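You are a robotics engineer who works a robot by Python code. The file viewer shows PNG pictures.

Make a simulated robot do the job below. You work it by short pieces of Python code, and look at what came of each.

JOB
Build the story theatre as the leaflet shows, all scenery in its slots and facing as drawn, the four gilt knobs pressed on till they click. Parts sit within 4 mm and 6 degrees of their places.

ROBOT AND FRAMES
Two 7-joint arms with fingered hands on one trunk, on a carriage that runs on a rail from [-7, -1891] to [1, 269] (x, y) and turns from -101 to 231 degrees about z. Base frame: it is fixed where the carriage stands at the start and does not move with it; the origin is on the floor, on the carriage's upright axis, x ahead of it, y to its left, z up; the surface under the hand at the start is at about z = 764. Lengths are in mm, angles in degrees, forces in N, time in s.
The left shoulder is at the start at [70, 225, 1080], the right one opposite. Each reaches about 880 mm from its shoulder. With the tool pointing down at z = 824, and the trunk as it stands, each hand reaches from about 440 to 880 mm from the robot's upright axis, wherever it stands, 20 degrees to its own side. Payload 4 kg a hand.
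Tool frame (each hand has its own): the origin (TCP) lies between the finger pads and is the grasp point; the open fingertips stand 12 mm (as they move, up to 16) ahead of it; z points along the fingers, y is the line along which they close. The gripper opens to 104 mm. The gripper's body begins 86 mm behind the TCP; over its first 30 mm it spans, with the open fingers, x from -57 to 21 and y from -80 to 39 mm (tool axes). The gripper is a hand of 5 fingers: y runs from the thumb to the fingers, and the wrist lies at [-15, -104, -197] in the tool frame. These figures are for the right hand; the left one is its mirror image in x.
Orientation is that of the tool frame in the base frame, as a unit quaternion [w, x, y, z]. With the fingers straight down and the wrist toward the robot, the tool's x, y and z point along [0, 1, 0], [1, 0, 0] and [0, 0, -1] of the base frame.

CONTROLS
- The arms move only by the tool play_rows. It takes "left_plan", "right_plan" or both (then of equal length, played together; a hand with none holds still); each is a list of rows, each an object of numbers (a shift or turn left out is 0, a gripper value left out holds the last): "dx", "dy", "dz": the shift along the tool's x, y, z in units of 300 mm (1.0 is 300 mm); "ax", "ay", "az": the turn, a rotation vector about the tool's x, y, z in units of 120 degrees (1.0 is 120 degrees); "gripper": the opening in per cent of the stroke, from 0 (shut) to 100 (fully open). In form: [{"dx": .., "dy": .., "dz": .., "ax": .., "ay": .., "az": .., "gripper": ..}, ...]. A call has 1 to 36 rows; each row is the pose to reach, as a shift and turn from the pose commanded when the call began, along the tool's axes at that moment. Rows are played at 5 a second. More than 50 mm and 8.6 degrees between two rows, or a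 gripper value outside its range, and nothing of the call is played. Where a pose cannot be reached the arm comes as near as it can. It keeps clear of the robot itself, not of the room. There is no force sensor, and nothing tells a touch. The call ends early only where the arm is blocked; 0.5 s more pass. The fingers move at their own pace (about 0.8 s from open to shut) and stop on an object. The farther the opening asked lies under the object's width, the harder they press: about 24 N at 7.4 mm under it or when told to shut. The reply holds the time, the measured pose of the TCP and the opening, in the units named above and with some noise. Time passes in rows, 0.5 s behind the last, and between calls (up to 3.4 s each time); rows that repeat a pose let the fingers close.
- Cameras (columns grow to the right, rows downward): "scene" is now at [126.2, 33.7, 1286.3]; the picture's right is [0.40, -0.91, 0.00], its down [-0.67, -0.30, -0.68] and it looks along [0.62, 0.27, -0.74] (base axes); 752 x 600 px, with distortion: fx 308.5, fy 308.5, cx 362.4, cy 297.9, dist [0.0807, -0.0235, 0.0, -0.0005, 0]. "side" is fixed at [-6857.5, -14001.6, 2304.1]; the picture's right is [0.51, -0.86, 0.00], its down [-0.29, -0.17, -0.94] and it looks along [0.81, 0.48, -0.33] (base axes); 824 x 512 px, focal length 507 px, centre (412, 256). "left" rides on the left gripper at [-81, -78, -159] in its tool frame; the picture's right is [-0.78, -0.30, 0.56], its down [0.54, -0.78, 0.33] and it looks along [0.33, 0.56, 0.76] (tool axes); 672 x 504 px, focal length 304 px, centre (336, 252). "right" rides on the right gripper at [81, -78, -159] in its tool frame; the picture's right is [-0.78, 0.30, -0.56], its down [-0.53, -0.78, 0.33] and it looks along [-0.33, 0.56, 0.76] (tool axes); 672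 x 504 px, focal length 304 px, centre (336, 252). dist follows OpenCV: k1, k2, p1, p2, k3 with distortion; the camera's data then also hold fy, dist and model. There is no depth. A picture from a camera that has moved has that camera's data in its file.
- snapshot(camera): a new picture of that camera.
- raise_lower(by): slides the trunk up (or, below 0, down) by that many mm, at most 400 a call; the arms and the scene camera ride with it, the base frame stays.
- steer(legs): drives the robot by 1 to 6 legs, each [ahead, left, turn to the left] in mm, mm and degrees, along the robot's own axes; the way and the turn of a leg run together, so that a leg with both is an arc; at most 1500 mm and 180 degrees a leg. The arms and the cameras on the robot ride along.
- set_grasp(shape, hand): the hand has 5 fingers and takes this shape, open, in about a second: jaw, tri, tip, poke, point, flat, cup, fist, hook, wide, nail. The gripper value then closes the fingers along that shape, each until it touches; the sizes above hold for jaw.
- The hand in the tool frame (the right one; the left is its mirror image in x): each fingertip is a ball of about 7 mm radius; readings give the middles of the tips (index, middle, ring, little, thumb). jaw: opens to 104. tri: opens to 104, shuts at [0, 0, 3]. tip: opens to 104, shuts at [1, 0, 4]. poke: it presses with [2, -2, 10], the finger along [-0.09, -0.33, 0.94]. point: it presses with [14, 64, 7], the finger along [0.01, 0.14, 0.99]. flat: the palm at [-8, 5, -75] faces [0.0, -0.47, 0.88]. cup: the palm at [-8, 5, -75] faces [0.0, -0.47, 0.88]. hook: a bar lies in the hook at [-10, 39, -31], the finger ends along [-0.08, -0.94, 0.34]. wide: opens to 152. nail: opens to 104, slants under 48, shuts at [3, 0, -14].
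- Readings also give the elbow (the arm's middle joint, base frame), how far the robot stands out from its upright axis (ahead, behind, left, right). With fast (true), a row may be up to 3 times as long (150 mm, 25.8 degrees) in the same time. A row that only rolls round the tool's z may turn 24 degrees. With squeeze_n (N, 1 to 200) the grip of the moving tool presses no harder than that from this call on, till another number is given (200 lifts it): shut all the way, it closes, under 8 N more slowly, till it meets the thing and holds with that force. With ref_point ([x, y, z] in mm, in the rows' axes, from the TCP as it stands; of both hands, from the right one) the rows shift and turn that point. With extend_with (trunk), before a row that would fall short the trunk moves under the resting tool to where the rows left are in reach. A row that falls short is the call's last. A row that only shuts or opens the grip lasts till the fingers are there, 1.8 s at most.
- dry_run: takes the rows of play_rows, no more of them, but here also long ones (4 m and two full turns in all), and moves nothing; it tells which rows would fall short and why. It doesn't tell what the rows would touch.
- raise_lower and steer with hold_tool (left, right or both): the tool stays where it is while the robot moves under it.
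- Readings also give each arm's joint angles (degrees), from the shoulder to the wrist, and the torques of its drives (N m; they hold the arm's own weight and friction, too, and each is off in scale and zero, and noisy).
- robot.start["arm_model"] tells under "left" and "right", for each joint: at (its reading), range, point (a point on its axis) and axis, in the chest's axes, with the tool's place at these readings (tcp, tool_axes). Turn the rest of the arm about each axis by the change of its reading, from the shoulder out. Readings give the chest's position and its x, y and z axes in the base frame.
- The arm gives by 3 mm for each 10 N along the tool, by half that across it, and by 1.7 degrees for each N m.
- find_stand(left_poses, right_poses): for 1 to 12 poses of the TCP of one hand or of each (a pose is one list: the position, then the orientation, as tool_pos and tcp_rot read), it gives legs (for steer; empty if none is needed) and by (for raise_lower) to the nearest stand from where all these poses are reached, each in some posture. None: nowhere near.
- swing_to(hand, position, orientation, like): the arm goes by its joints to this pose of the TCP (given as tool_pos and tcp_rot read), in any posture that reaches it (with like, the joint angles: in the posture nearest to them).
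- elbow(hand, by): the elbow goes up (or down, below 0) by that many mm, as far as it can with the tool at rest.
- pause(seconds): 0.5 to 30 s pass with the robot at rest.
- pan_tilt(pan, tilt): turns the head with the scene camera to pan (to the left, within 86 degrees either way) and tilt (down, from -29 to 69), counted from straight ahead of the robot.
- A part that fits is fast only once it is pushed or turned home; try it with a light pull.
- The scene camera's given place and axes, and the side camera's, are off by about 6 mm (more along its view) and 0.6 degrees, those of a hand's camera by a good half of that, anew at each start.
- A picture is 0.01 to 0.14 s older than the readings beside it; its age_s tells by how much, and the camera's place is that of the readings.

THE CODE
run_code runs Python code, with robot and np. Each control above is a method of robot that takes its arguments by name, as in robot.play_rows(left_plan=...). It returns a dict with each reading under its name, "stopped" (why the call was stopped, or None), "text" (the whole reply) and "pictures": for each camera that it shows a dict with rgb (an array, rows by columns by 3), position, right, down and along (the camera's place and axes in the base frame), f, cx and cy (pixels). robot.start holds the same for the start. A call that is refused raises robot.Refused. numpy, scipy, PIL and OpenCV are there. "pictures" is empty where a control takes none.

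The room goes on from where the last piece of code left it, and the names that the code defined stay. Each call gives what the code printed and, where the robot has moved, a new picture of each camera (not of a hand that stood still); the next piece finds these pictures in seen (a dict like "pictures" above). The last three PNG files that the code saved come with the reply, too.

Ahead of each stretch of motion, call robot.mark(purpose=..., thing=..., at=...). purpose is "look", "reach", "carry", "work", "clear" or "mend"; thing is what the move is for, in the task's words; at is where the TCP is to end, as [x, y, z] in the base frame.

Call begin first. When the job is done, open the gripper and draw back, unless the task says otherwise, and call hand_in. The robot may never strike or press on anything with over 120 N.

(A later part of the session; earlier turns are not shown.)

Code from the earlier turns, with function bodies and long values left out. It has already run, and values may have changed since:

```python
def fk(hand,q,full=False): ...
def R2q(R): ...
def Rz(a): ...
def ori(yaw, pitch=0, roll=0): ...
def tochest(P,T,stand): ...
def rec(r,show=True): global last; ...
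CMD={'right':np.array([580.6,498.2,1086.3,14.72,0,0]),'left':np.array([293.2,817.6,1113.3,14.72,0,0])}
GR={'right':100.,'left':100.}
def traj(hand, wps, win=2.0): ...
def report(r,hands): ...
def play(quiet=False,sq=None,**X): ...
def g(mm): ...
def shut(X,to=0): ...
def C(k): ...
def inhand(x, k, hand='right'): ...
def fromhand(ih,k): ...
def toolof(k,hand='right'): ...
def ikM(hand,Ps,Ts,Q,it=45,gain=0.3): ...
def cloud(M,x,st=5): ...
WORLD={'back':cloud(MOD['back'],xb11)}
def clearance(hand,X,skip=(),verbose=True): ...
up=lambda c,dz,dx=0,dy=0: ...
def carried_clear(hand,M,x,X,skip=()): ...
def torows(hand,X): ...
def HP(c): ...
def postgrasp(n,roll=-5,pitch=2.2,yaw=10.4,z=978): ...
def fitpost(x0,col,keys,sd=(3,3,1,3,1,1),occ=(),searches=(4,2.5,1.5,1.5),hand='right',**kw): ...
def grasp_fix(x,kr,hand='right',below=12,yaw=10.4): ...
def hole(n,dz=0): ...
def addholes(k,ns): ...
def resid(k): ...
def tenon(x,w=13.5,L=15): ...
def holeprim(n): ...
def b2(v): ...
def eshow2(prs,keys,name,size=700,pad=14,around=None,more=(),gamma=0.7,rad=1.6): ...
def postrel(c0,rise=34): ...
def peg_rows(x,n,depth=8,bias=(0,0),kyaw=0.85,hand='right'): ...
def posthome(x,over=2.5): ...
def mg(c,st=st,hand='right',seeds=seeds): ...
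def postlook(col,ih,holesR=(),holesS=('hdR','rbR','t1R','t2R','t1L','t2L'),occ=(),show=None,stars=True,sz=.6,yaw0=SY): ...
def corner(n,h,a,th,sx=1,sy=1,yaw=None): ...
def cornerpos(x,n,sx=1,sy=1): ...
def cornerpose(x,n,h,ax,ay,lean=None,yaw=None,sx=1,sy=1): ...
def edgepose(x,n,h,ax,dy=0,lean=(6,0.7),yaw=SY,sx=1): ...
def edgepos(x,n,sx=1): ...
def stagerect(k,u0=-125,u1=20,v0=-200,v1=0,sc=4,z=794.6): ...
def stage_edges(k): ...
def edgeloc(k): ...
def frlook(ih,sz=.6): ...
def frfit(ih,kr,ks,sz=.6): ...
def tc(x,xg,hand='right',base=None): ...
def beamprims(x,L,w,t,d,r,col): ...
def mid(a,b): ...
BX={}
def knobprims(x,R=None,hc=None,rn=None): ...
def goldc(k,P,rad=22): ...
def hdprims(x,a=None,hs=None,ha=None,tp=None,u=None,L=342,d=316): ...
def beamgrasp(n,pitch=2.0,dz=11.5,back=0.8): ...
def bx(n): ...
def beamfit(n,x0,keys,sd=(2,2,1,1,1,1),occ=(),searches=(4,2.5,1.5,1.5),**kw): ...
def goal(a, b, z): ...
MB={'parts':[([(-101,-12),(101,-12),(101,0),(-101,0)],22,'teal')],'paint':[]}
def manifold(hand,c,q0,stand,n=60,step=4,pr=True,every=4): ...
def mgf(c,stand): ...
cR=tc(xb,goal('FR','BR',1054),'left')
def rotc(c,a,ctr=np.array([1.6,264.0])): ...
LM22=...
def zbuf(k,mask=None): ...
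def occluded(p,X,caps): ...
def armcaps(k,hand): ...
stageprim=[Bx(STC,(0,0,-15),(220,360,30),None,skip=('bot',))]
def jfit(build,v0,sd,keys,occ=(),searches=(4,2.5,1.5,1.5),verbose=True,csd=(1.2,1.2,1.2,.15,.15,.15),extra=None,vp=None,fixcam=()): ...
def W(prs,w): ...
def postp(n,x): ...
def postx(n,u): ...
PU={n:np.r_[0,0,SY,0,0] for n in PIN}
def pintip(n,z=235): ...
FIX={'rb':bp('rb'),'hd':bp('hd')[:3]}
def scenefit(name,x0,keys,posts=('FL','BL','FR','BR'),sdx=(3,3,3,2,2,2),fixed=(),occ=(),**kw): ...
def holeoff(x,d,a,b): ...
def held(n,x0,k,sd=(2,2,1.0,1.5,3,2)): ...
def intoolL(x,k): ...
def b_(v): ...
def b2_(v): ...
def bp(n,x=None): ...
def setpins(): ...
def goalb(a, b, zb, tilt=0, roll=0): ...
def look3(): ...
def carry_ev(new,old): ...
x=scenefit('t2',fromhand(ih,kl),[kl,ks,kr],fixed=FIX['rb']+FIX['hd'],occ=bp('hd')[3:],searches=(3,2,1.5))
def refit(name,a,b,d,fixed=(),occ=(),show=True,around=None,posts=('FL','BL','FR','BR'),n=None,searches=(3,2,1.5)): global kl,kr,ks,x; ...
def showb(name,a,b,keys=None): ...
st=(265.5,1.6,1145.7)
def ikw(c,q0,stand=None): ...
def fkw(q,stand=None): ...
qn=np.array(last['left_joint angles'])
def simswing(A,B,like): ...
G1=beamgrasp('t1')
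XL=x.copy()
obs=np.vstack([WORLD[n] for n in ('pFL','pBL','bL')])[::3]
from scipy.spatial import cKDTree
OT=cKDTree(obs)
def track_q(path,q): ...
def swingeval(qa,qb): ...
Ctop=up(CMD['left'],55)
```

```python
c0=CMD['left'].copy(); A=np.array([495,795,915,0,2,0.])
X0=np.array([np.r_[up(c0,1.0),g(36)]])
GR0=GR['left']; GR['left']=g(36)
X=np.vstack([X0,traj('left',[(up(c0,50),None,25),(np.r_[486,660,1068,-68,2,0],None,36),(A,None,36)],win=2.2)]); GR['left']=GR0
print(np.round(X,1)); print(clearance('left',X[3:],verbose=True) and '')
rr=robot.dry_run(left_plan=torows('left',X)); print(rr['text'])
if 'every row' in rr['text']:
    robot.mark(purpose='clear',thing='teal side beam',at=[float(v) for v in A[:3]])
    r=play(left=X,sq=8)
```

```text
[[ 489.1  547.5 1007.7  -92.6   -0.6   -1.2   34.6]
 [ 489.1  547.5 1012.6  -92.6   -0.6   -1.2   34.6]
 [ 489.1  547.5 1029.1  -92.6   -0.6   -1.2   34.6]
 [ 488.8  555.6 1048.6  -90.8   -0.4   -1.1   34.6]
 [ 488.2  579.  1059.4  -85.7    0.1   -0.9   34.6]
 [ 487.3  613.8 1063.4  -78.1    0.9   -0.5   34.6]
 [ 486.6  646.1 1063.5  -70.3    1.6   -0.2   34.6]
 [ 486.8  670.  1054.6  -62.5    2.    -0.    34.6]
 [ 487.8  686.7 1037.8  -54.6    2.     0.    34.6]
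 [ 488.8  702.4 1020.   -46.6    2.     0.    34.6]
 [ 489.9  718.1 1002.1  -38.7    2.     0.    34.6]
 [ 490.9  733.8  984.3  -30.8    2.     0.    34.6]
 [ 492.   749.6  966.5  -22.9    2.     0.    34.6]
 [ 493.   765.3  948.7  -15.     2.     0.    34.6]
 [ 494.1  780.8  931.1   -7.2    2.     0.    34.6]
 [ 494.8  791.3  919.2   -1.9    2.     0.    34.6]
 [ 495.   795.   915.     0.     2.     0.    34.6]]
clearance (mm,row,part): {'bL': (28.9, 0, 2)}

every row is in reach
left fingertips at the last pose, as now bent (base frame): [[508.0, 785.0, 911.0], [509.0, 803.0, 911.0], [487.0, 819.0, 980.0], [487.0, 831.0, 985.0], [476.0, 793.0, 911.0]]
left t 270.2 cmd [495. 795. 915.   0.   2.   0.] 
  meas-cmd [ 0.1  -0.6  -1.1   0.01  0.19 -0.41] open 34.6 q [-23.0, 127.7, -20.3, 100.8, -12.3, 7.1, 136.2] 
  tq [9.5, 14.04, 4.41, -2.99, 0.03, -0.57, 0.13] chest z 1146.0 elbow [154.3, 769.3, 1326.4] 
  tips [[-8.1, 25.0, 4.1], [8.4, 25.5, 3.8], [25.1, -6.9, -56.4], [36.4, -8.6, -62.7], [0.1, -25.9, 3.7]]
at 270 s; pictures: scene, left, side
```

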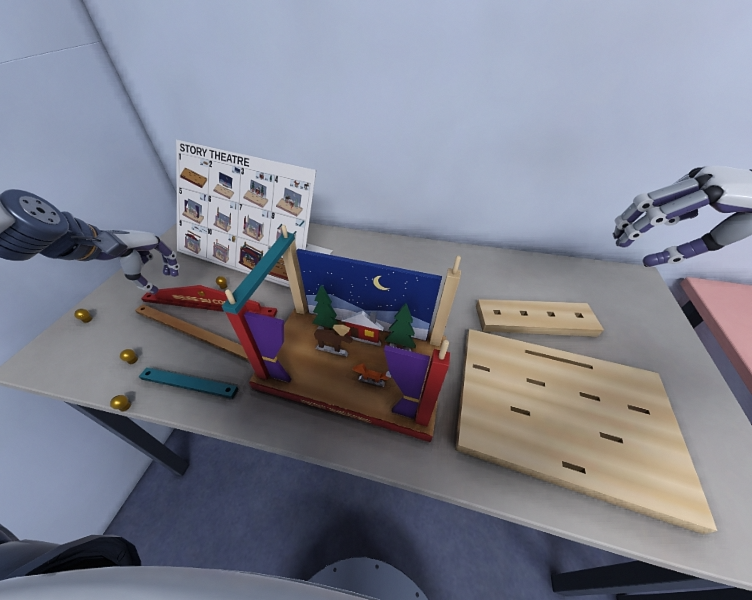

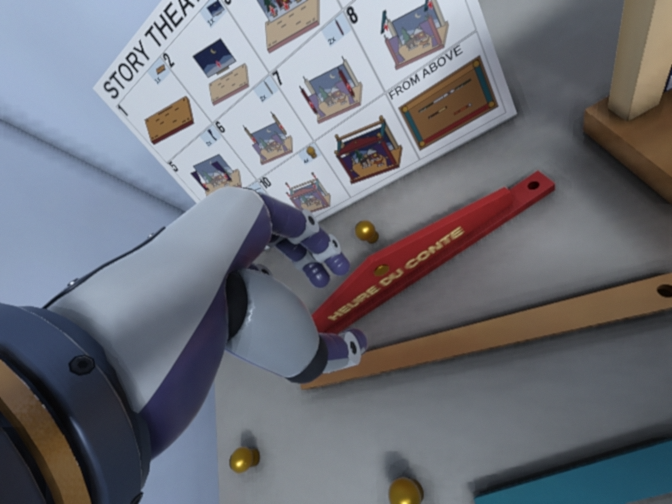

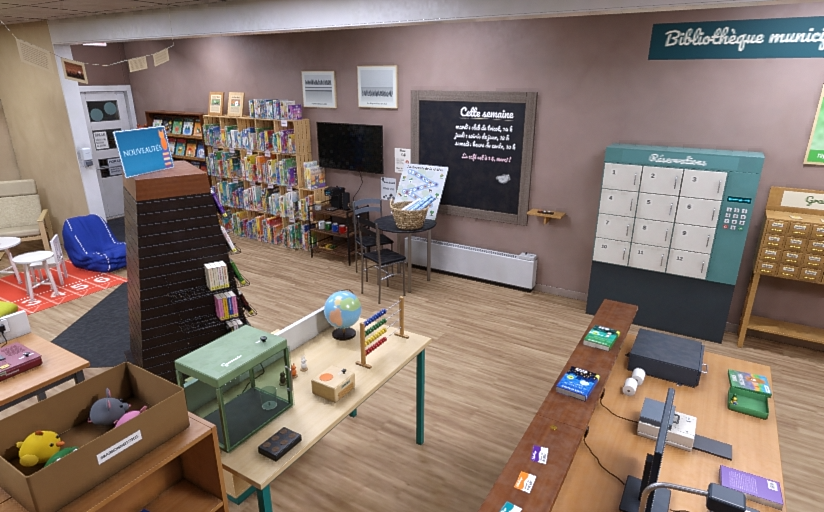

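```python
kA=look3()
qa=np.array(last['left_joint angles'])
def path(*cs,n=8):
    o=[]
    for a,b in zip(cs[:-1],cs[1:]): o+=[a+(b-a)*f_ for f_ in np.linspace(0,1,n)[1:]]
    return o
def trackv(cs,q,names=None):
    mm=99
    for a,b in zip(cs[:-1],cs[1:]):
        for c_ in path(a,b): q,e,m=ikw(c_,q); mm=min(mm,m if e<2 else -e)
        print('    ',np.round(b[:4]),np.round(q).astype(int),round(mm),np.round(fkw(q)[2][3])); mm=99
    return q
B=up(G1,105,40,45)
for like in ([-25,55,37,119,62,-71,5],[0,35,20,119,60,-80,-15],[10,50,-10,119,62,-71,5],[-40,62,42,120,62,-60,15]):
    qb,e,m=ikw(B,like); print(np.round(qb),round(m),swingeval(qa,qb))
    trackv([B,G1,np.r_[370,700,950,-30,2,0],np.r_[420,600,1075,-70,2,0],cR,up(cR,-47)],qb)
```

```text
[-26.  54.  38. 121.  61. -72.   5.] 23 (74, 73, 881, 558)
     [362. 705. 776.   0.] [-34  41  29 125  47 -61   3] 19 [-68. 719. 928.]
     [370 700 950 -30] [-31  62  50 123  90 -78 -19] 18 [ -11.  797. 1013.]
     [ 420  600 1075  -70] [-24 102  39 109 133 -72 -48] 22 [ 102.  824. 1212.]
     [ 470.  233. 1056.  -93.] [-66 147  78  98 130 -52 -33] -87 [ 331.  669. 1262.]
     [ 470.  233. 1008.  -93.] [-66 147  72 101 131 -45 -36] -98 [ 331.  669. 1260.]
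[-11.  41.  37. 121.  54. -86.  -4.] 23 (84, 88, 881, 567)
     [362. 705. 776.   0.] [-24  27  33 125  44 -73 -10] 19 [-45. 652. 865.]
     [370 700 950 -30] [-12  52  43 123  82 -93 -20] 18 [ 28. 767. 947.]
     [ 420  600 1075  -70] [ 48  69 -15 109 112 -96 -32] 19 [ 161.  811. 1076.]
     [ 470.  233. 1056.  -93.] [ 72  15 -48  98  89 -91 -19] 19 [ 382.  576. 1058.]
     [ 470.  233. 1008.  -93.] [ 67  17 -50 100  86 -88 -21] 24 [ 370.  584. 1029.]
[-31.  58.  39. 121.  63. -67.   8.] 23 (75, 68, 881, 555)
     [362. 705. 776.   0.] [-37  46  28 125  47 -57   7] 19 [-69. 738. 951.]
     [370 700 950 -30] [-37  64  53 123  92 -74 -19] 18 [ -17.  803. 1032.]
     [ 420  600 1075  -70] [-31 100  47 109 131 -73 -46] 22 [ 105.  826. 1202.]
     [ 470.  233. 1056.  -93.] [-66 147  78  98 130 -52 -33] -87 [ 331.  669. 1262.]
     [ 470.  233. 1008.  -93.] [-66 147  72 101 131 -45 -36] -98 [ 331.  669. 1260.]
[-41.  63.  43. 121.  65. -61.  11.] 23 (81, 60, 881, 552)
     [362. 705. 776.   0.] [-43  53  28 125  47 -50  15] 19 [-66. 766. 991.]
     [370 700 950 -30] [-48  67  59 123  94 -69 -19] 15 [ -25.  809. 1059.]
     [ 420  600 1075  -70] [-41  99  58 109 129 -75 -45] 20 [ 108.  827. 1191.]
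     [ 470.  233. 1056.  -93.] [-66 147  78  98 130 -52 -33] -87 [ 331.  669. 1262.]
     [ 470.  233. 1008.  -93.] [-66 147  72 101 131 -45 -36] -98 [ 331.  669. 1260.]
at 270 s; pictures: none, as the robot has not moved
```

```python
WORLD['bR']=cloud(MB,goal('FR','BR',1006.6),6)
allobs=np.vstack([WORLD[n] for n in ('pFL','pBL','bL','pFR','pBR','bR','curtL','back')])[::3]; AT=cKDTree(allobs)
def armclear(q,stand):
    P,T,pts=fkw(q,stand); a=np.linspace(pts[1],pts[3],8); b=np.linspace(pts[3],pts[5],8); return AT.query(np.vstack([a,b]))[0].min()-60
def trackv(cs,q,stand,pr=True):
    for a,b in zip(cs[:-1],cs[1:]):
        mm=99;cl=999
        for c_ in path(a,b): q,e,m=ikw(c_,q,stand); mm=min(mm,m if e<2 else -e); cl=min(cl,armclear(q,stand))
        if pr: print('    ',np.round(b[:4]),np.round(q).astype(int),'m',round(mm),'cl',round(cl),np.round(fkw(q,stand)[2][3]))
    return q
for dzT in (150,230):
  s2=(st[0],st[1],st[2]+dzT)
  for like in ([0,35,20,119,60,-80,-15],):
    qb,e,m=ikw(B,like); print(dzT,np.round(qb),round(m),swingeval(qa,qb))
    q=trackv([B,G1],qb,st)
    Grb=beamgrasp('rb'); Ghd=np.array([559,787,815,4,3.5,0]); Prb=np.array([566,386,1060,-3.4,2,0]); Phd=np.array([390,396,1100,-3.4,3.5,0])
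    q=trackv([up(G1,dzT),np.r_[420,620,1075,-50,2,0],cR,up(cR,-47),up(cR,10),np.r_[470,650,1075,-30,2,0],Grb,up(Grb,300),Prb,up(Prb,-40),up(Prb,20),up(Ghd,270),Ghd,up(Ghd,300),Phd,up(Phd,-40)],q,s2)
```

```text
150 [-11.  41.  37. 121.  54. -86.  -4.] 23 (84, 88, 881, 567)
     [362. 705. 776.   0.] [-24  27  33 125  44 -73 -10] m 19 cl 147 [-45. 652. 865.]
     [ 420  620 1075  -50] [  5  53  16 119  84 -90 -28] m 19 cl 179 [  94.  768. 1098.]
     [ 470.  233. 1056.  -93.] [ 48  12 -43 100  70 -92 -31] m 22 cl 31 [ 321.  557. 1082.]
     [ 470.  233. 1008.  -93.] [ 44  13 -45  98  68 -87 -36] m 24 cl 26 [ 303.  562. 1063.]
     [ 470.  233. 1066.  -93.] [ 49  12 -42 100  71 -92 -31] m 23 cl 27 [ 325.  555. 1086.]
     [ 470  650 1075  -30] [  9  58   9 115  75 -80 -12] m 23 cl 43 [ 102.  784. 1125.]
     [477. 773. 776. -11.] [ -1  39   6  75  63 -48 -38] m 32 cl 165 [  73.  710. 1034.]
     [ 477.  773. 1076.  -11.] [  1  62  20 103  71 -77 -10] m 38 cl 180 [  78.  795. 1141.]
     [ 566.  386. 1060.   -3.] [ 44  24 -40 112  24 -98  41] m 17 cl 54 [ 293.  623. 1080.]
     [ 566.  386. 1020.   -3.] [ 40  24 -42 110  21 -92  42] m 18 cl 44 [ 275.  627. 1065.]
     [ 566.  386. 1080.   -3.] [  47   23  -39  112   25 -100   41] m 15 cl 45 [ 302.  620. 1089.]
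     [ 559.  787. 1085.    4.] [ 26  62  -4  93  59 -73   7] m 17 cl 79 [ 144.  793. 1157.]
     [559. 787. 815.   4.] [ 13  45 -10  70  51 -42  -7] m 47 cl 155 [ 133.  732. 1063.]
     [ 559.  787. 1115.    4.] [ 30  62  -5  93  60 -77   7] m 38 cl 164 [ 153.  795. 1168.]
     [ 390.  396. 1100.   -3.] [  49   37  -51  144   35 -115   69] m -35 cl 126 [ 279.  691. 1121.]
     [ 390.  396. 1060.   -3.] [  44   40  -56  144   27 -108   68] m -35 cl 126 [ 253.  704. 1107.]
230 [-11.  41.  37. 121.  54. -86.  -4.] 23 (84, 88, 881, 567)
     [362. 705. 776.   0.] [-24  27  33 125  44 -73 -10] m 19 cl 147 [-45. 652. 865.]
     [ 420  620 1075  -50] [ -3  47  14 116  77 -84 -37] m 20 cl 217 [  65.  744. 1146.]
     [ 470.  233. 1056.  -93.] [ 38  10 -41  96  62 -89 -41] m 25 cl 80 [ 280.  545. 1118.]
     [ 470.  233. 1008.  -93.] [ 34  11 -42  93  60 -84 -46] m 27 cl 77 [ 264.  547. 1106.]
     [ 470.  233. 1066.  -93.] [ 38  10 -40  97  62 -90 -40] m 25 cl 77 [ 284.  545. 1121.]
     [ 470  650 1075  -30] [  2  49  10 112  66 -76 -20] m 26 cl 87 [  83.  750. 1154.]
     [477. 773. 776. -11.] [  6  32   6  57  66 -42 -55] m 37 cl 162 [ 106.  676. 1092.]
     [ 477.  773. 1076.  -11.] [ -2  53  19 100  65 -72 -16] m 43 cl 174 [  68.  767. 1174.]
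     [ 566.  386. 1060.   -3.] [ 30  17 -33 108  11 -89  32] m 26 cl 88 [ 238.  585. 1098.]
     [ 566.  386. 1020.   -3.] [ 26  17 -34 105   9 -83  32] m 26 cl 80 [ 221.  587. 1089.]
     [ 566.  386. 1080.   -3.] [ 32  16 -32 109  12 -93  31] m 22 cl 83 [ 248.  583. 1104.]
     [ 559.  787. 1085.    4.] [ 17  50   4  90  50 -70   0] m 25 cl 102 [ 140.  757. 1176.]
     [559. 787. 815.   4.] [ 17  34  -4  53  52 -36 -26] m 50 cl 138 [ 160.  683. 1111.]
     [ 559.  787. 1115.    4.] [ 20  52   4  92  51 -73   1] m 42 cl 153 [ 145.  765. 1188.]
     [ 390.  396. 1100.   -3.] [  17   26  -37  144    7 -107   43] m -6 cl 169 [ 163.  635. 1083.]
     [ 390.  396. 1060.   -3.] [ 11  29 -39 141   3 -98  44] m 0 cl 172 [ 131.  649. 1081.]
at 270 s; pictures: none, as the robot has not moved
```

```python
G1=beamgrasp('t1'); B=up(G1,105,40,45)
qb,e,m=ikw(B,[0,35,20,119,60,-80,-15]); print(np.round(qb),swingeval(qa,qb))
robot.mark(purpose='reach',thing='teal side beam',at=[float(v) for v in G1[:3]])
r=robot.swing_to(hand='left',position=[float(v) for v in B[:3]],orientation=[float(v) for v in R2q(ori(*B[3:]))],like=[float(v) for v in qb])
rec(r,show=False); CMD['left']=B.copy(); report(r,['left'])
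kl,ks,kr=look3()
```

```text
[-11.  41.  37. 121.  54. -86.  -4.] (84, 88, 881, 567)
left t 273.6 cmd [401.64 750.   881.2    0.18   2.     0.  ] 
  meas-cmd [ 0.06  1.5   1.3   0.3   0.11 -0.17] open 34.4 q [-12.1, 41.6, 37.3, 120.9, 54.5, -85.7, -3.7] 
  tq [4.88, 12.65, 4.46, 4.57, -0.11, 0.58, 0.14] chest z 1145.3 elbow [21.1, 724.2, 901.2] 
  tips [[-8.1, 25.0, 4.1], [8.4, 25.5, 3.8], [25.1, -6.9, -56.4], [36.4, -8.6, -62.7], [0.1, -25.9, 3.7]]
at 274 s; pictures: scene, left, side
```

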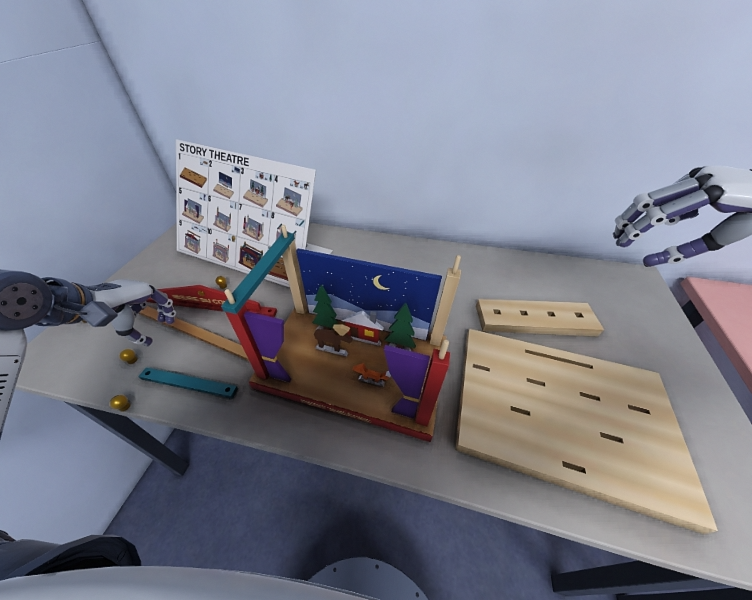

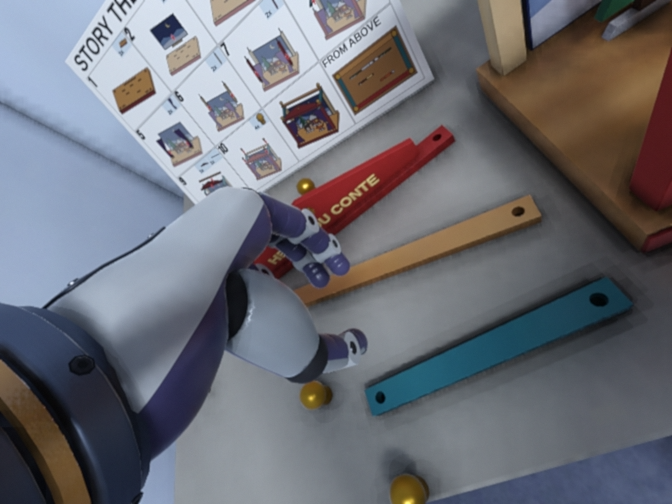

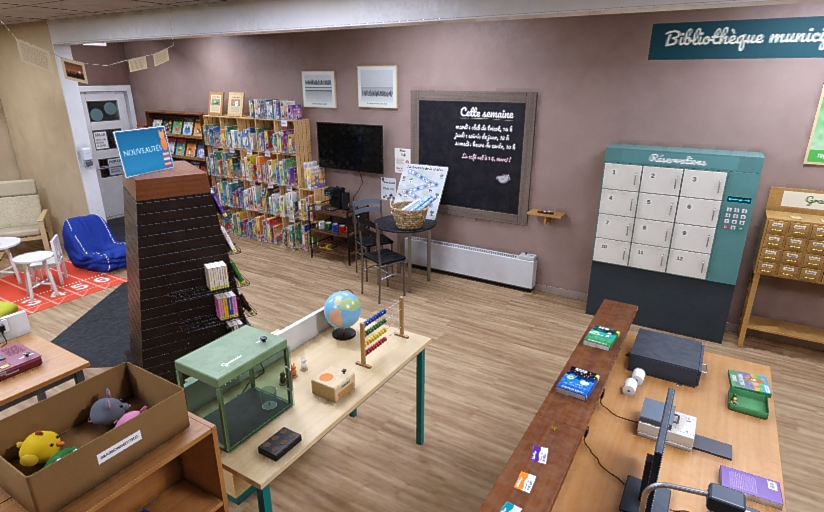

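```python
LM35=[(0,300),(42,300),(158,223),(218,182),(258,186),(277,196),(318,215),(345,243),(354,266),(343,280),(322,292),(305,292),(319,328),(356,324),(373,340),(364,364),(329,374),(306,388),(270,376),(229,356),(204,410),(154,464),(139,504),(0,504)]
zbuf(kl,LM35)
def tablefit(name,keys,others,mask=None,posts=('FL','BL')):
    def build(v):
        o=bp(name,np.r_[v[0],v[1],776.7,v[2],0,0])
        for n in posts: o=o+postp(n,postx(n,PU[n]))
        return o+W(list(stageprim),0.6)+list(others)
    v=jfit(build,BX[name][[0,1,3]],[2,2,1],keys,searches=(4,2.5,1.5))
    print(name,np.round(v,2),'was',BX[name][[0,1,3]],'tool',np.round(toolof(keys[0],'left'),2),'tool-cmd',np.round(toolof(keys[0],'left')-CMD['left'],2)); return v
v=tablefit('t1',[kl,ks],FIX['rb']+FIX['hd'])
eshow2(jfit.prs,[kl],'a.png',size=1000,around=[(360,600,776),(360,810,776),(570,600,776)],pad=30,rad=1)
```

```text
{'L_103': (602, 0.22), 'S_103': (445, 0.15)}
   L_103 [-0.1   0.58  0.56  0.02  0.04  0.02]
   S_103 [-0.23 -0.56 -0.14  0.02 -0.05  0.  ]
t1 [359.16 704.8    0.32] was [360.84 704.99   0.18] tool [402.86 749.72 880.93   0.36   2.14  -0.03] tool-cmd [ 1.21 -0.27 -0.27  0.18  0.14 -0.03]
at 274 s; pictures: a.png
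```

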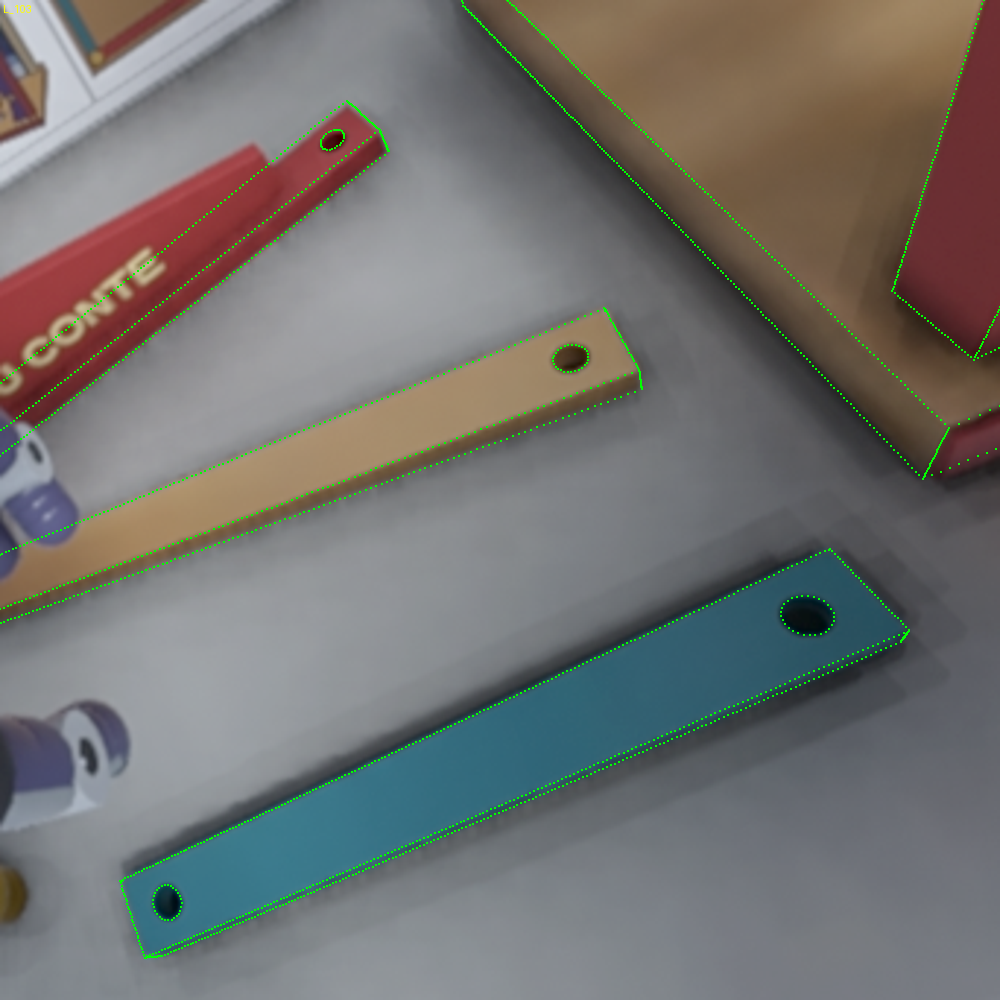

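```python
BX['t1'][[0,1,3]]=v
c=np.array([v[0]+2.8-1.0,v[1]-0.2+0.1,777.7,v[2]+0.4,0.5,0])
X=shut(traj('left',[(up(c,35,3,3),g(32),28),(up(c,6),g(32),14),(c,g(32),6)],win=1.8)); print(np.round(X,1))
r=play(left=X,sq=8)
kl,ks,kr=look3(); zbuf(kl,LM22)
v=tablefit('t1',[kl,ks],FIX['rb']+FIX['hd'])
x=np.r_[v[0],v[1],776.7,v[2],0,0]; print(intoolL(x,kl))
```

```text
[[398.9 746.9 876.2   0.2   1.9   0.   34.3]
 [391.  738.1 861.9   0.3   1.6   0.   33.5]
 [380.4 726.2 842.6   0.5   1.2   0.   32.4]
 [370.3 714.9 823.7   0.6   0.8   0.   31.4]
 [364.2 708.  807.6   0.7   0.5   0.   30.9]
 [362.1 705.8 794.7   0.7   0.5   0.   30.8]
 [361.2 705.  784.5   0.7   0.5   0.   30.8]
 [361.  704.7 779.1   0.7   0.5   0.   30.8]
 [361.  704.7 777.7   0.7   0.5   0.   30.8]
 [361.  704.7 777.7   0.7   0.5   0.    0. ]]
left t 276.7 cmd [360.96 704.7  777.7    0.72   0.5    0.  ] 
  meas-cmd [-1.26 -0.    0.3  -0.23  0.23 -0.08] open 15.9 q [-24.0, 28.4, 32.3, 124.7, 44.3, -74.1, -8.0] 
  tq [2.12, 8.57, 3.87, 6.15, 0.02, 0.68, 0.07] chest z 1145.4 elbow [-44.4, 656.6, 872.3] 
  tips [[-9.0, 15.2, 4.9], [7.8, 16.5, 3.7], [24.6, -6.9, -58.2], [36.2, -7.6, -63.3], [0.2, -17.0, 3.2]]
   {'L_104': (390, 0.26), 'S_104': (456, 0.15)}
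   L_104 [-0.68  1.03  1.09 -0.01 -0.05  0.09]
   S_104 [-0.03 -0.5  -0.15  0.   -0.04  0.02]
t1 [359.   704.87  -1.94] was [359.16 704.8    0.32] tool [361.76 703.78 777.73   0.5    0.77  -0.16] tool-cmd [ 0.8  -0.92  0.03 -0.22  0.27 -0.16]
[-2.72  1.11 -1.09 -2.44 -1.22  0.21]
at 277 s; pictures: scene, left, side
```

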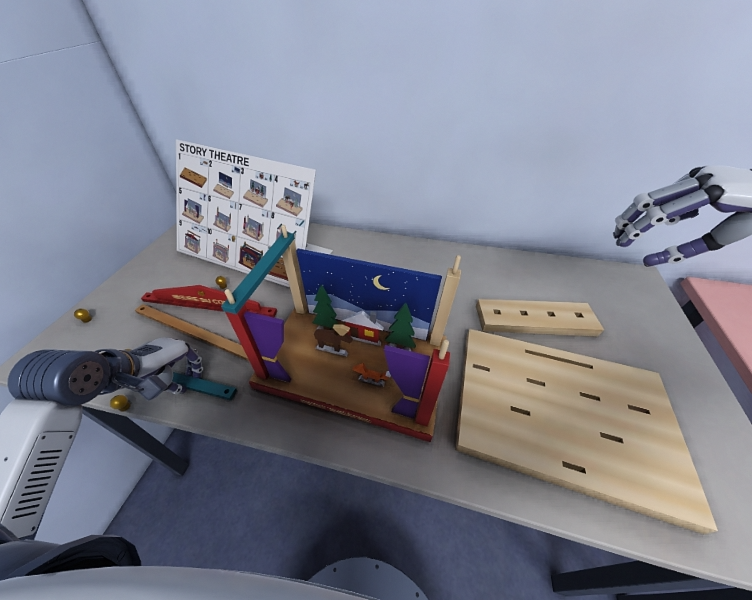

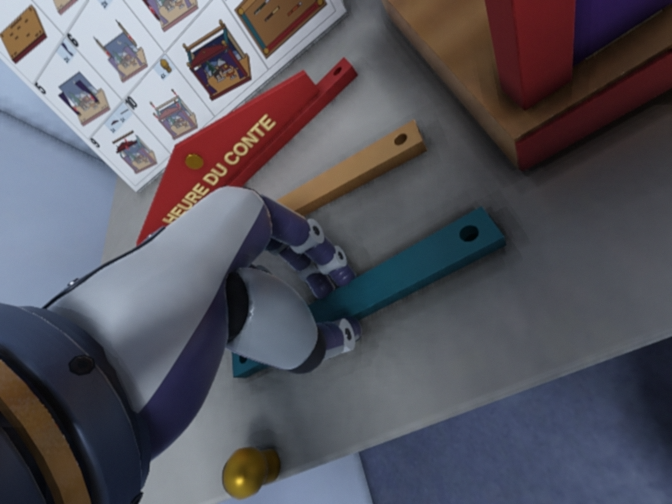

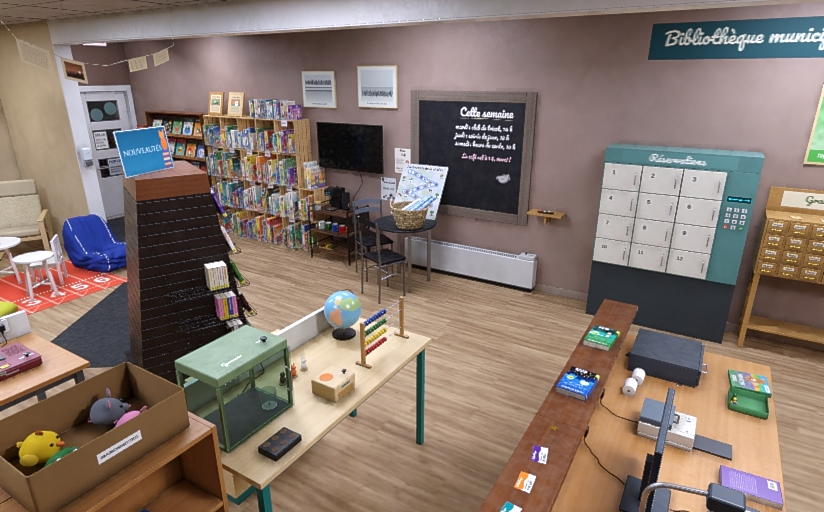

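```python
robot.mark(purpose='carry',thing='teal side beam',at=[470.0,233.0,1008.0])
ih=inhand(x,kl); r0=last
r=robot.raise_lower(by=200,hold_tool='right'); print(r['text'][:200], r['stopped'])
dz=r['chest position'][2]-r0['chest position'][2]; print(dz)
CMD['left'][2]+=200 if abs(dz-200)<3 else dz; rec(r,show=False); report(r,['left','right'])
st=(265.5,1.6,r['chest position'][2])
kl,ks,kr=look3()
x=held('t1',fromhand(ih,kl),kl); print(intoolL(x,kl))
```

```text
time_s: 280.1
left_tool_pos: [360.0, 705.1, 977.8]
left_tcp_rot: [0.005, 0.704, 0.71, 0.004]
left_opening: 15.3
left_shape: tri
left_fingertips: [[-9.2, 13.8, 4.3], [9.2, 16.1, 4.1], [25.1, -5.3, -64. None
201.29999999999995
left t 280.1 cmd [360.96 704.7  977.7    0.72   0.5    0.  ] 
  meas-cmd [-0.96  0.4   0.1  -0.23  0.23 -0.08] open 15.3 q [-23.7, 27.9, 32.4, 124.5, 44.1, -74.3, -8.6] 
  tq [1.71, 8.49, 3.64, 5.98, -0.12, 0.69, 0.03] chest z 1346.7 elbow [-44.1, 657.4, 1071.5] 
  tips [[-9.2, 13.8, 4.3], [9.2, 16.1, 4.1], [25.1, -5.3, -64.8], [37.6, -5.6, -70.3], [0.2, -17.0, 3.2]]
right t 280.1 cmd [ 550.   10. 1085. -272.   33.    0.] 
  meas-cmd [ 1.7   2.    0.7   0.19 -0.37  0.05] open 40.6 q [92.8, 57.6, -123.1, 73.0, -0.1, 67.4, 66.4] 
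  tq [14.11, -0.43, 6.27, -0.3, 1.31, 0.48, 0.02] chest z 1346.7 elbow [280.5, -228.9, 1345.6] 
  tips [[9.6, 26.6, 4.0], [-9.3, 27.5, 3.9], [-24.5, -6.3, -55.0], [-35.8, -8.2, -61.8], [0.3, -27.5, 1.4]]
   {'L_105': (119, 0.2)}
  v [359.84 705.19 974.87  -1.46   0.     0.49] sd [0.16 0.09 0.29 0.11 0.68 0.21]
[-2.45  1.14 -1.53 -1.83 -1.29  0.69]
at 280 s; pictures: scene, left, side
```

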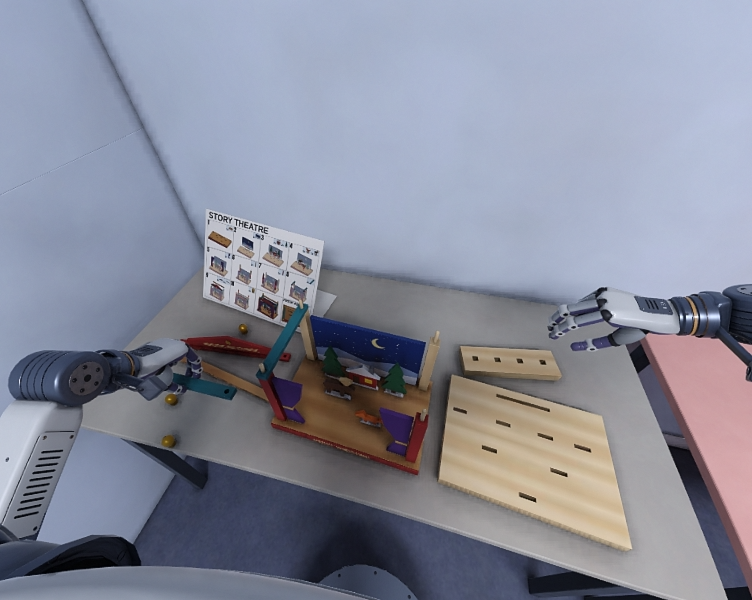

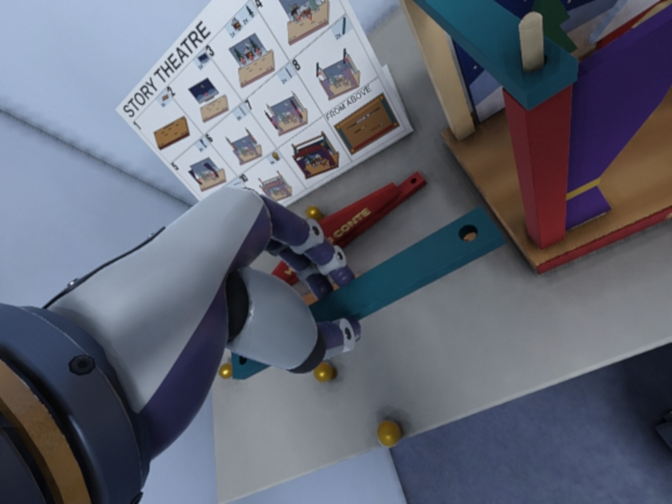

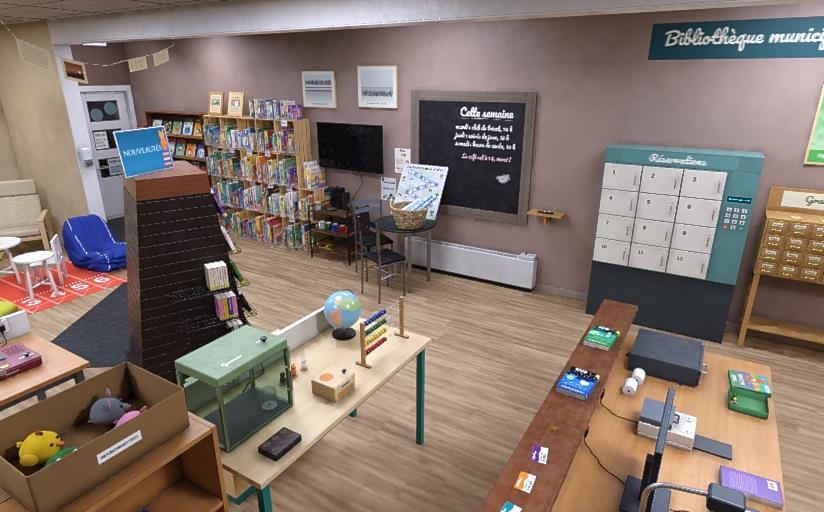

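```python
xg=goalb('FR','BR',1040,tilt=0.6); cH=tc(x,xg,'left'); print(cH)
c0=CMD['left'].copy()
X=traj('left',[(np.r_[385,690,1068,-18,0.5,0],None,32),(np.r_[455,480,1080,-62,0.5,0],None,42),(up(cH,22,-2,35),None,42),(cH,None,14)],win=2.5)
print(np.round(X,1))
q=np.array(last['left_joint angles']); cl=[]
for a in X: q,e,m=ikw(a,q); cl.append((round(armclear(q,st)),round(m)))
print(cl,np.round(q),np.round(fkw(q)[2][3]))
clearance('left',X,skip=('bR',)); carried_clear('left',MB,x,X,skip=('bR',))
rr=robot.dry_run(left_plan=torows('left',np.vstack([X,np.r_[up(cH,-46),0]]))); print(rr['text'])
if 'every row' in rr['text'] and min(a for a,b in cl)>40:
    r=play(left=X,sq=8)
    ih=inhand(x,kl); kl,ks,kr=look3()
    FIXL=bp('t2',XL)
    x=scenefit('t1',fromhand(ih,kl),[kl,ks,kr],fixed=FIX['rb']+FIX['hd']+FIXL,occ=bp('hd')[3:],searches=(4,2.5,1.5))
    holeoff(x,176,'FR','BR'); print(intoolL(x,kl),toolof(kl,'left')); showb('t1','FR','BR')
```

```text
[ 467.85  232.1  1054.83  -91.18    0.51    0.11]
[[ 362.7  703.6  984.2   -0.6    0.5    0.     0. ]
 [ 367.5  700.7 1002.4   -4.4    0.5    0.     0. ]
 [ 375.2  695.9 1031.   -10.4    0.5    0.     0. ]
 [ 384.4  683.3 1055.   -17.1    0.5    0.     0. ]
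 [ 395.3  658.1 1068.3  -24.4    0.5    0.     0. ]
 [ 407.8  621.6 1071.9  -32.3    0.5    0.     0. ]
 [ 420.5  583.5 1074.1  -40.3    0.5    0.     0. ]
 [ 433.2  545.3 1076.3  -48.3    0.5    0.     0. ]
 [ 445.2  506.9 1078.3  -56.2    0.5    0.     0. ]
 [ 453.5  467.2 1079.3  -63.2    0.5    0.     0. ]
 [ 457.8  426.  1079.2  -69.4    0.5    0.     0. ]
 [ 459.9  384.1 1078.6  -75.1    0.5    0.     0. ]
 [ 462.   342.2 1077.9  -80.9    0.5    0.1    0. ]
 [ 464.1  301.8 1077.   -86.3    0.5    0.1    0. ]
 [ 465.7  271.6 1073.7  -89.8    0.5    0.1    0. ]
 [ 466.7  252.9 1067.8  -91.2    0.5    0.1    0. ]
 [ 467.3  241.7 1060.8  -91.2    0.5    0.1    0. ]
 [ 467.7  234.6 1056.4  -91.2    0.5    0.1    0. ]
 [ 467.9  232.1 1054.8  -91.2    0.5    0.1    0. ]]
[(201, 19), (211, 19), (229, 19), (240, 19), (236, 19), (219, 19), (202, 19), (184, 21), (165, 23), (144, 25), (124, 24), (105, 23), (87, 22), (74, 22), (67, 22), (64, 23), (63, 24), (63, 25), (63, 25)] [ 41.  11. -42.  99.  63. -90. -34.] [ 295.  550. 1103.]
clearance (mm,row,part): {}
carried clearance {'pBR': (10.9, 18), 'pFL': (28.8, 6), 'pFR': (9.0, 18)}
every row is in reach
left fingertips at the last pose, as now bent (base frame): [[458.0, 218.0, 1005.0], [476.0, 216.0, 1005.0], [492.0, 237.0, 1074.0], [504.0, 238.0, 1079.0], [468.0, 249.0, 1006.0]]
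left t 284.3 cmd [ 467.85  232.1  1054.83  -91.18    0.51    0.11] 
  meas-cmd [-1.25 -0.2  -0.33  0.03 -0.16 -0.33] open 16.6 q [42.6, 12.1, -44.4, 99.1, 64.2, -88.5, -33.0] 
  tq [14.06, -1.28, 4.21, 5.57, 0.24, 0.56, 0.03] chest z 1346.3 elbow [299.2, 558.2, 1107.5] 
  tips [[-9.2, 13.8, 4.3], [8.8, 15.1, 3.2], [25.0, -3.4, -65.6], [37.6, -5.6, -70.3], [-0.1, -18.6, 2.8]]
   {'L_106': (286, 0.21), 'S_106': (212, 0.11), 'R_106': (666, 0.44)}
   L_106 [-1.43 -0.29  0.97 -0.18  0.21  0.03]
   S_106 [ 0.15  0.66  0.26 -0.08 -0.01 -0.  ]
   R_106 [-0.6   0.37  1.29  0.    0.07 -0.18]
  piece [ 468.    233.05 1053.54  -93.05   -0.04    1.44] sd [0.28 0.3  0.21 0.08 0.36 0.08]
   {'FL': ([-0.24, -0.21, -2.73, -0.14, 0.34], [398.2, 552.0, 1029.6]), 'BL': ([-0.29, 0.04, -3.05, 0.29, 0.03], [575.6, 543.2, 1029.6]), 'FR': ([0.22, 0.41, -1.2, 0.12, 0.05], [381.4, 238.7, 1029.6]), 'BR': ([0.61, -0.01, -3.17, 0.04, -0.08], [556.9, 228.5, 1029.6])}
  hole-pin FR [-0.93 -0.97  9.74]
  hole-pin BR [-0.75 -0.11 14.15]
[-2.52  1.29 -1.49 -1.77 -1.55  1.88] [ 466.66  230.52 1054.97  -91.28    0.47   -0.4 ]
at 284 s; pictures: scene, left, side, a.png
```

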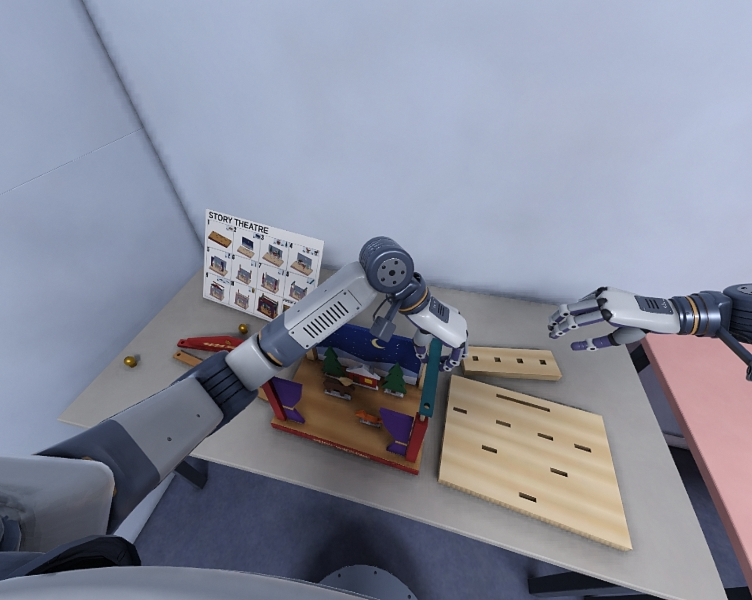

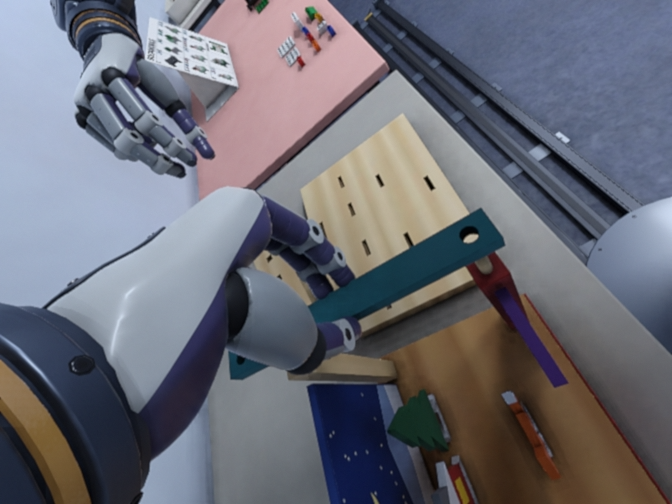

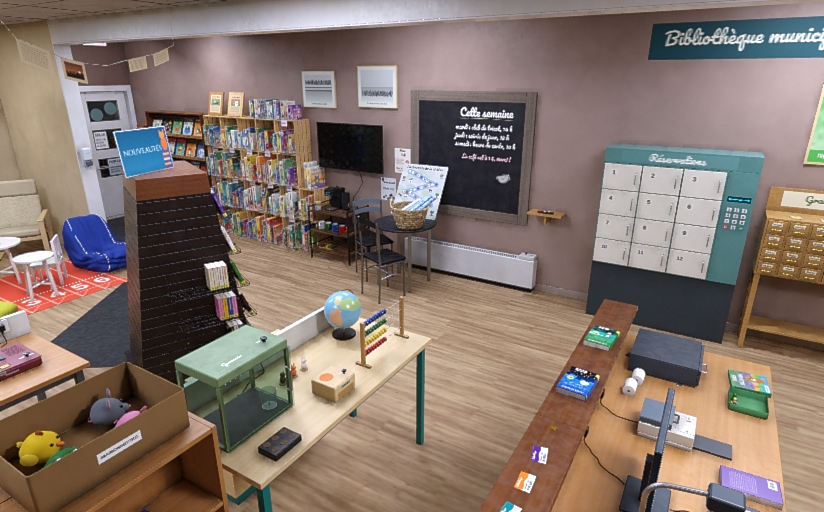

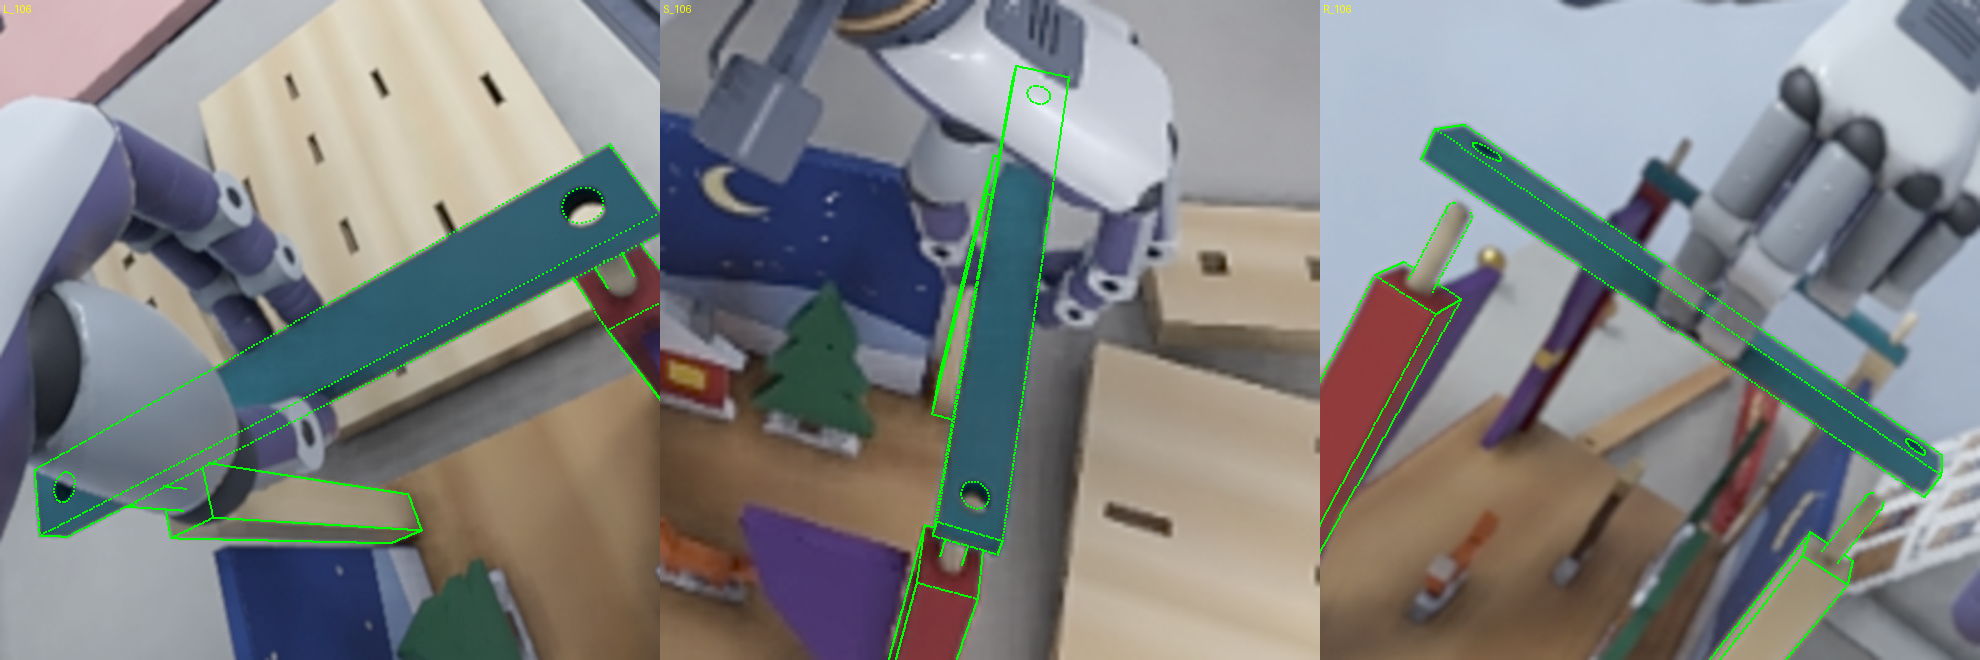

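```python
setpins()
c1=tc(x,goalb('FR','BR',1033.5,tilt=0.9),'left'); c2=tc(x,goalb('FR','BR',1022.5,tilt=0.4),'left'); print(c1-CMD['left'],c2-CMD['left'])
X=traj('left',[(c1,None,4.5),(c2,None,3.5)],win=1.2)
r=play(left=X,sq=8)
FX=FIX['rb']+FIX['hd']+FIXL
refit('t1','FR','BR',176,fixed=FX,occ=bp('hd')[3:],searches=(3,2,1.5))
```

```text
[ 0.96  0.53 -8.04 -0.28 -0.06 -0.53] [  1.08   0.52 -19.04  -0.27  -0.07  -1.03]
left t 285.9 cmd [ 468.93  232.62 1035.79  -91.45    0.43   -0.93] 
  meas-cmd [-1.03  1.18 -0.49 -0.15  0.04  0.25] open 16.5 q [41.1, 12.5, -44.9, 97.4, 64.1, -86.8, -35.5] 
  tq [14.54, -0.88, 3.93, 5.74, 0.32, 0.53, 0.0] chest z 1346.3 elbow [290.9, 557.4, 1101.1] 
  tips [[-9.2, 13.8, 4.3], [8.8, 15.1, 3.2], [25.0, -3.4, -65.6], [37.6, -5.6, -70.3], [-0.1, -18.6, 2.8]]
   {'L_107': (307, 0.24), 'S_107': (211, 0.12), 'R_107': (596, 0.44)}
   L_107 [-1.29 -0.06  0.42 -0.1   0.22 -0.07]
   S_107 [ 0.07  0.36  0.39 -0.07 -0.01  0.  ]
   R_107 [-1.3   0.34  0.36  0.08 -0.   -0.23]
  piece [ 468.99  234.61 1033.86  -93.34   -0.07    1.05] sd [0.28 0.29 0.23 0.08 0.35 0.08]
   {'FL': ([-0.1, -0.16, -2.88, -0.08, 0.26], [398.6, 552.3, 1029.6]), 'BL': ([-0.22, 0.01, -2.97, 0.29, 0.14], [575.7, 542.7, 1029.6]), 'FR': ([0.18, 0.44, -0.93, 0.17, 0.05], [381.6, 238.7, 1029.6]), 'BR': ([0.65, 0.09, -3.21, -0.07, -0.16], [556.5, 229.0, 1029.6])}
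  hole-pin FR [-0.19  0.98 -9.35]
  hole-pin BR [ 0.54  0.51 -6.13]
[-2.5   1.28 -1.55 -1.71 -1.43  2.02] [ 467.67  232.11 1035.37  -91.66    0.61   -0.93]
at 286 s; pictures: scene, left, side, a.png
```

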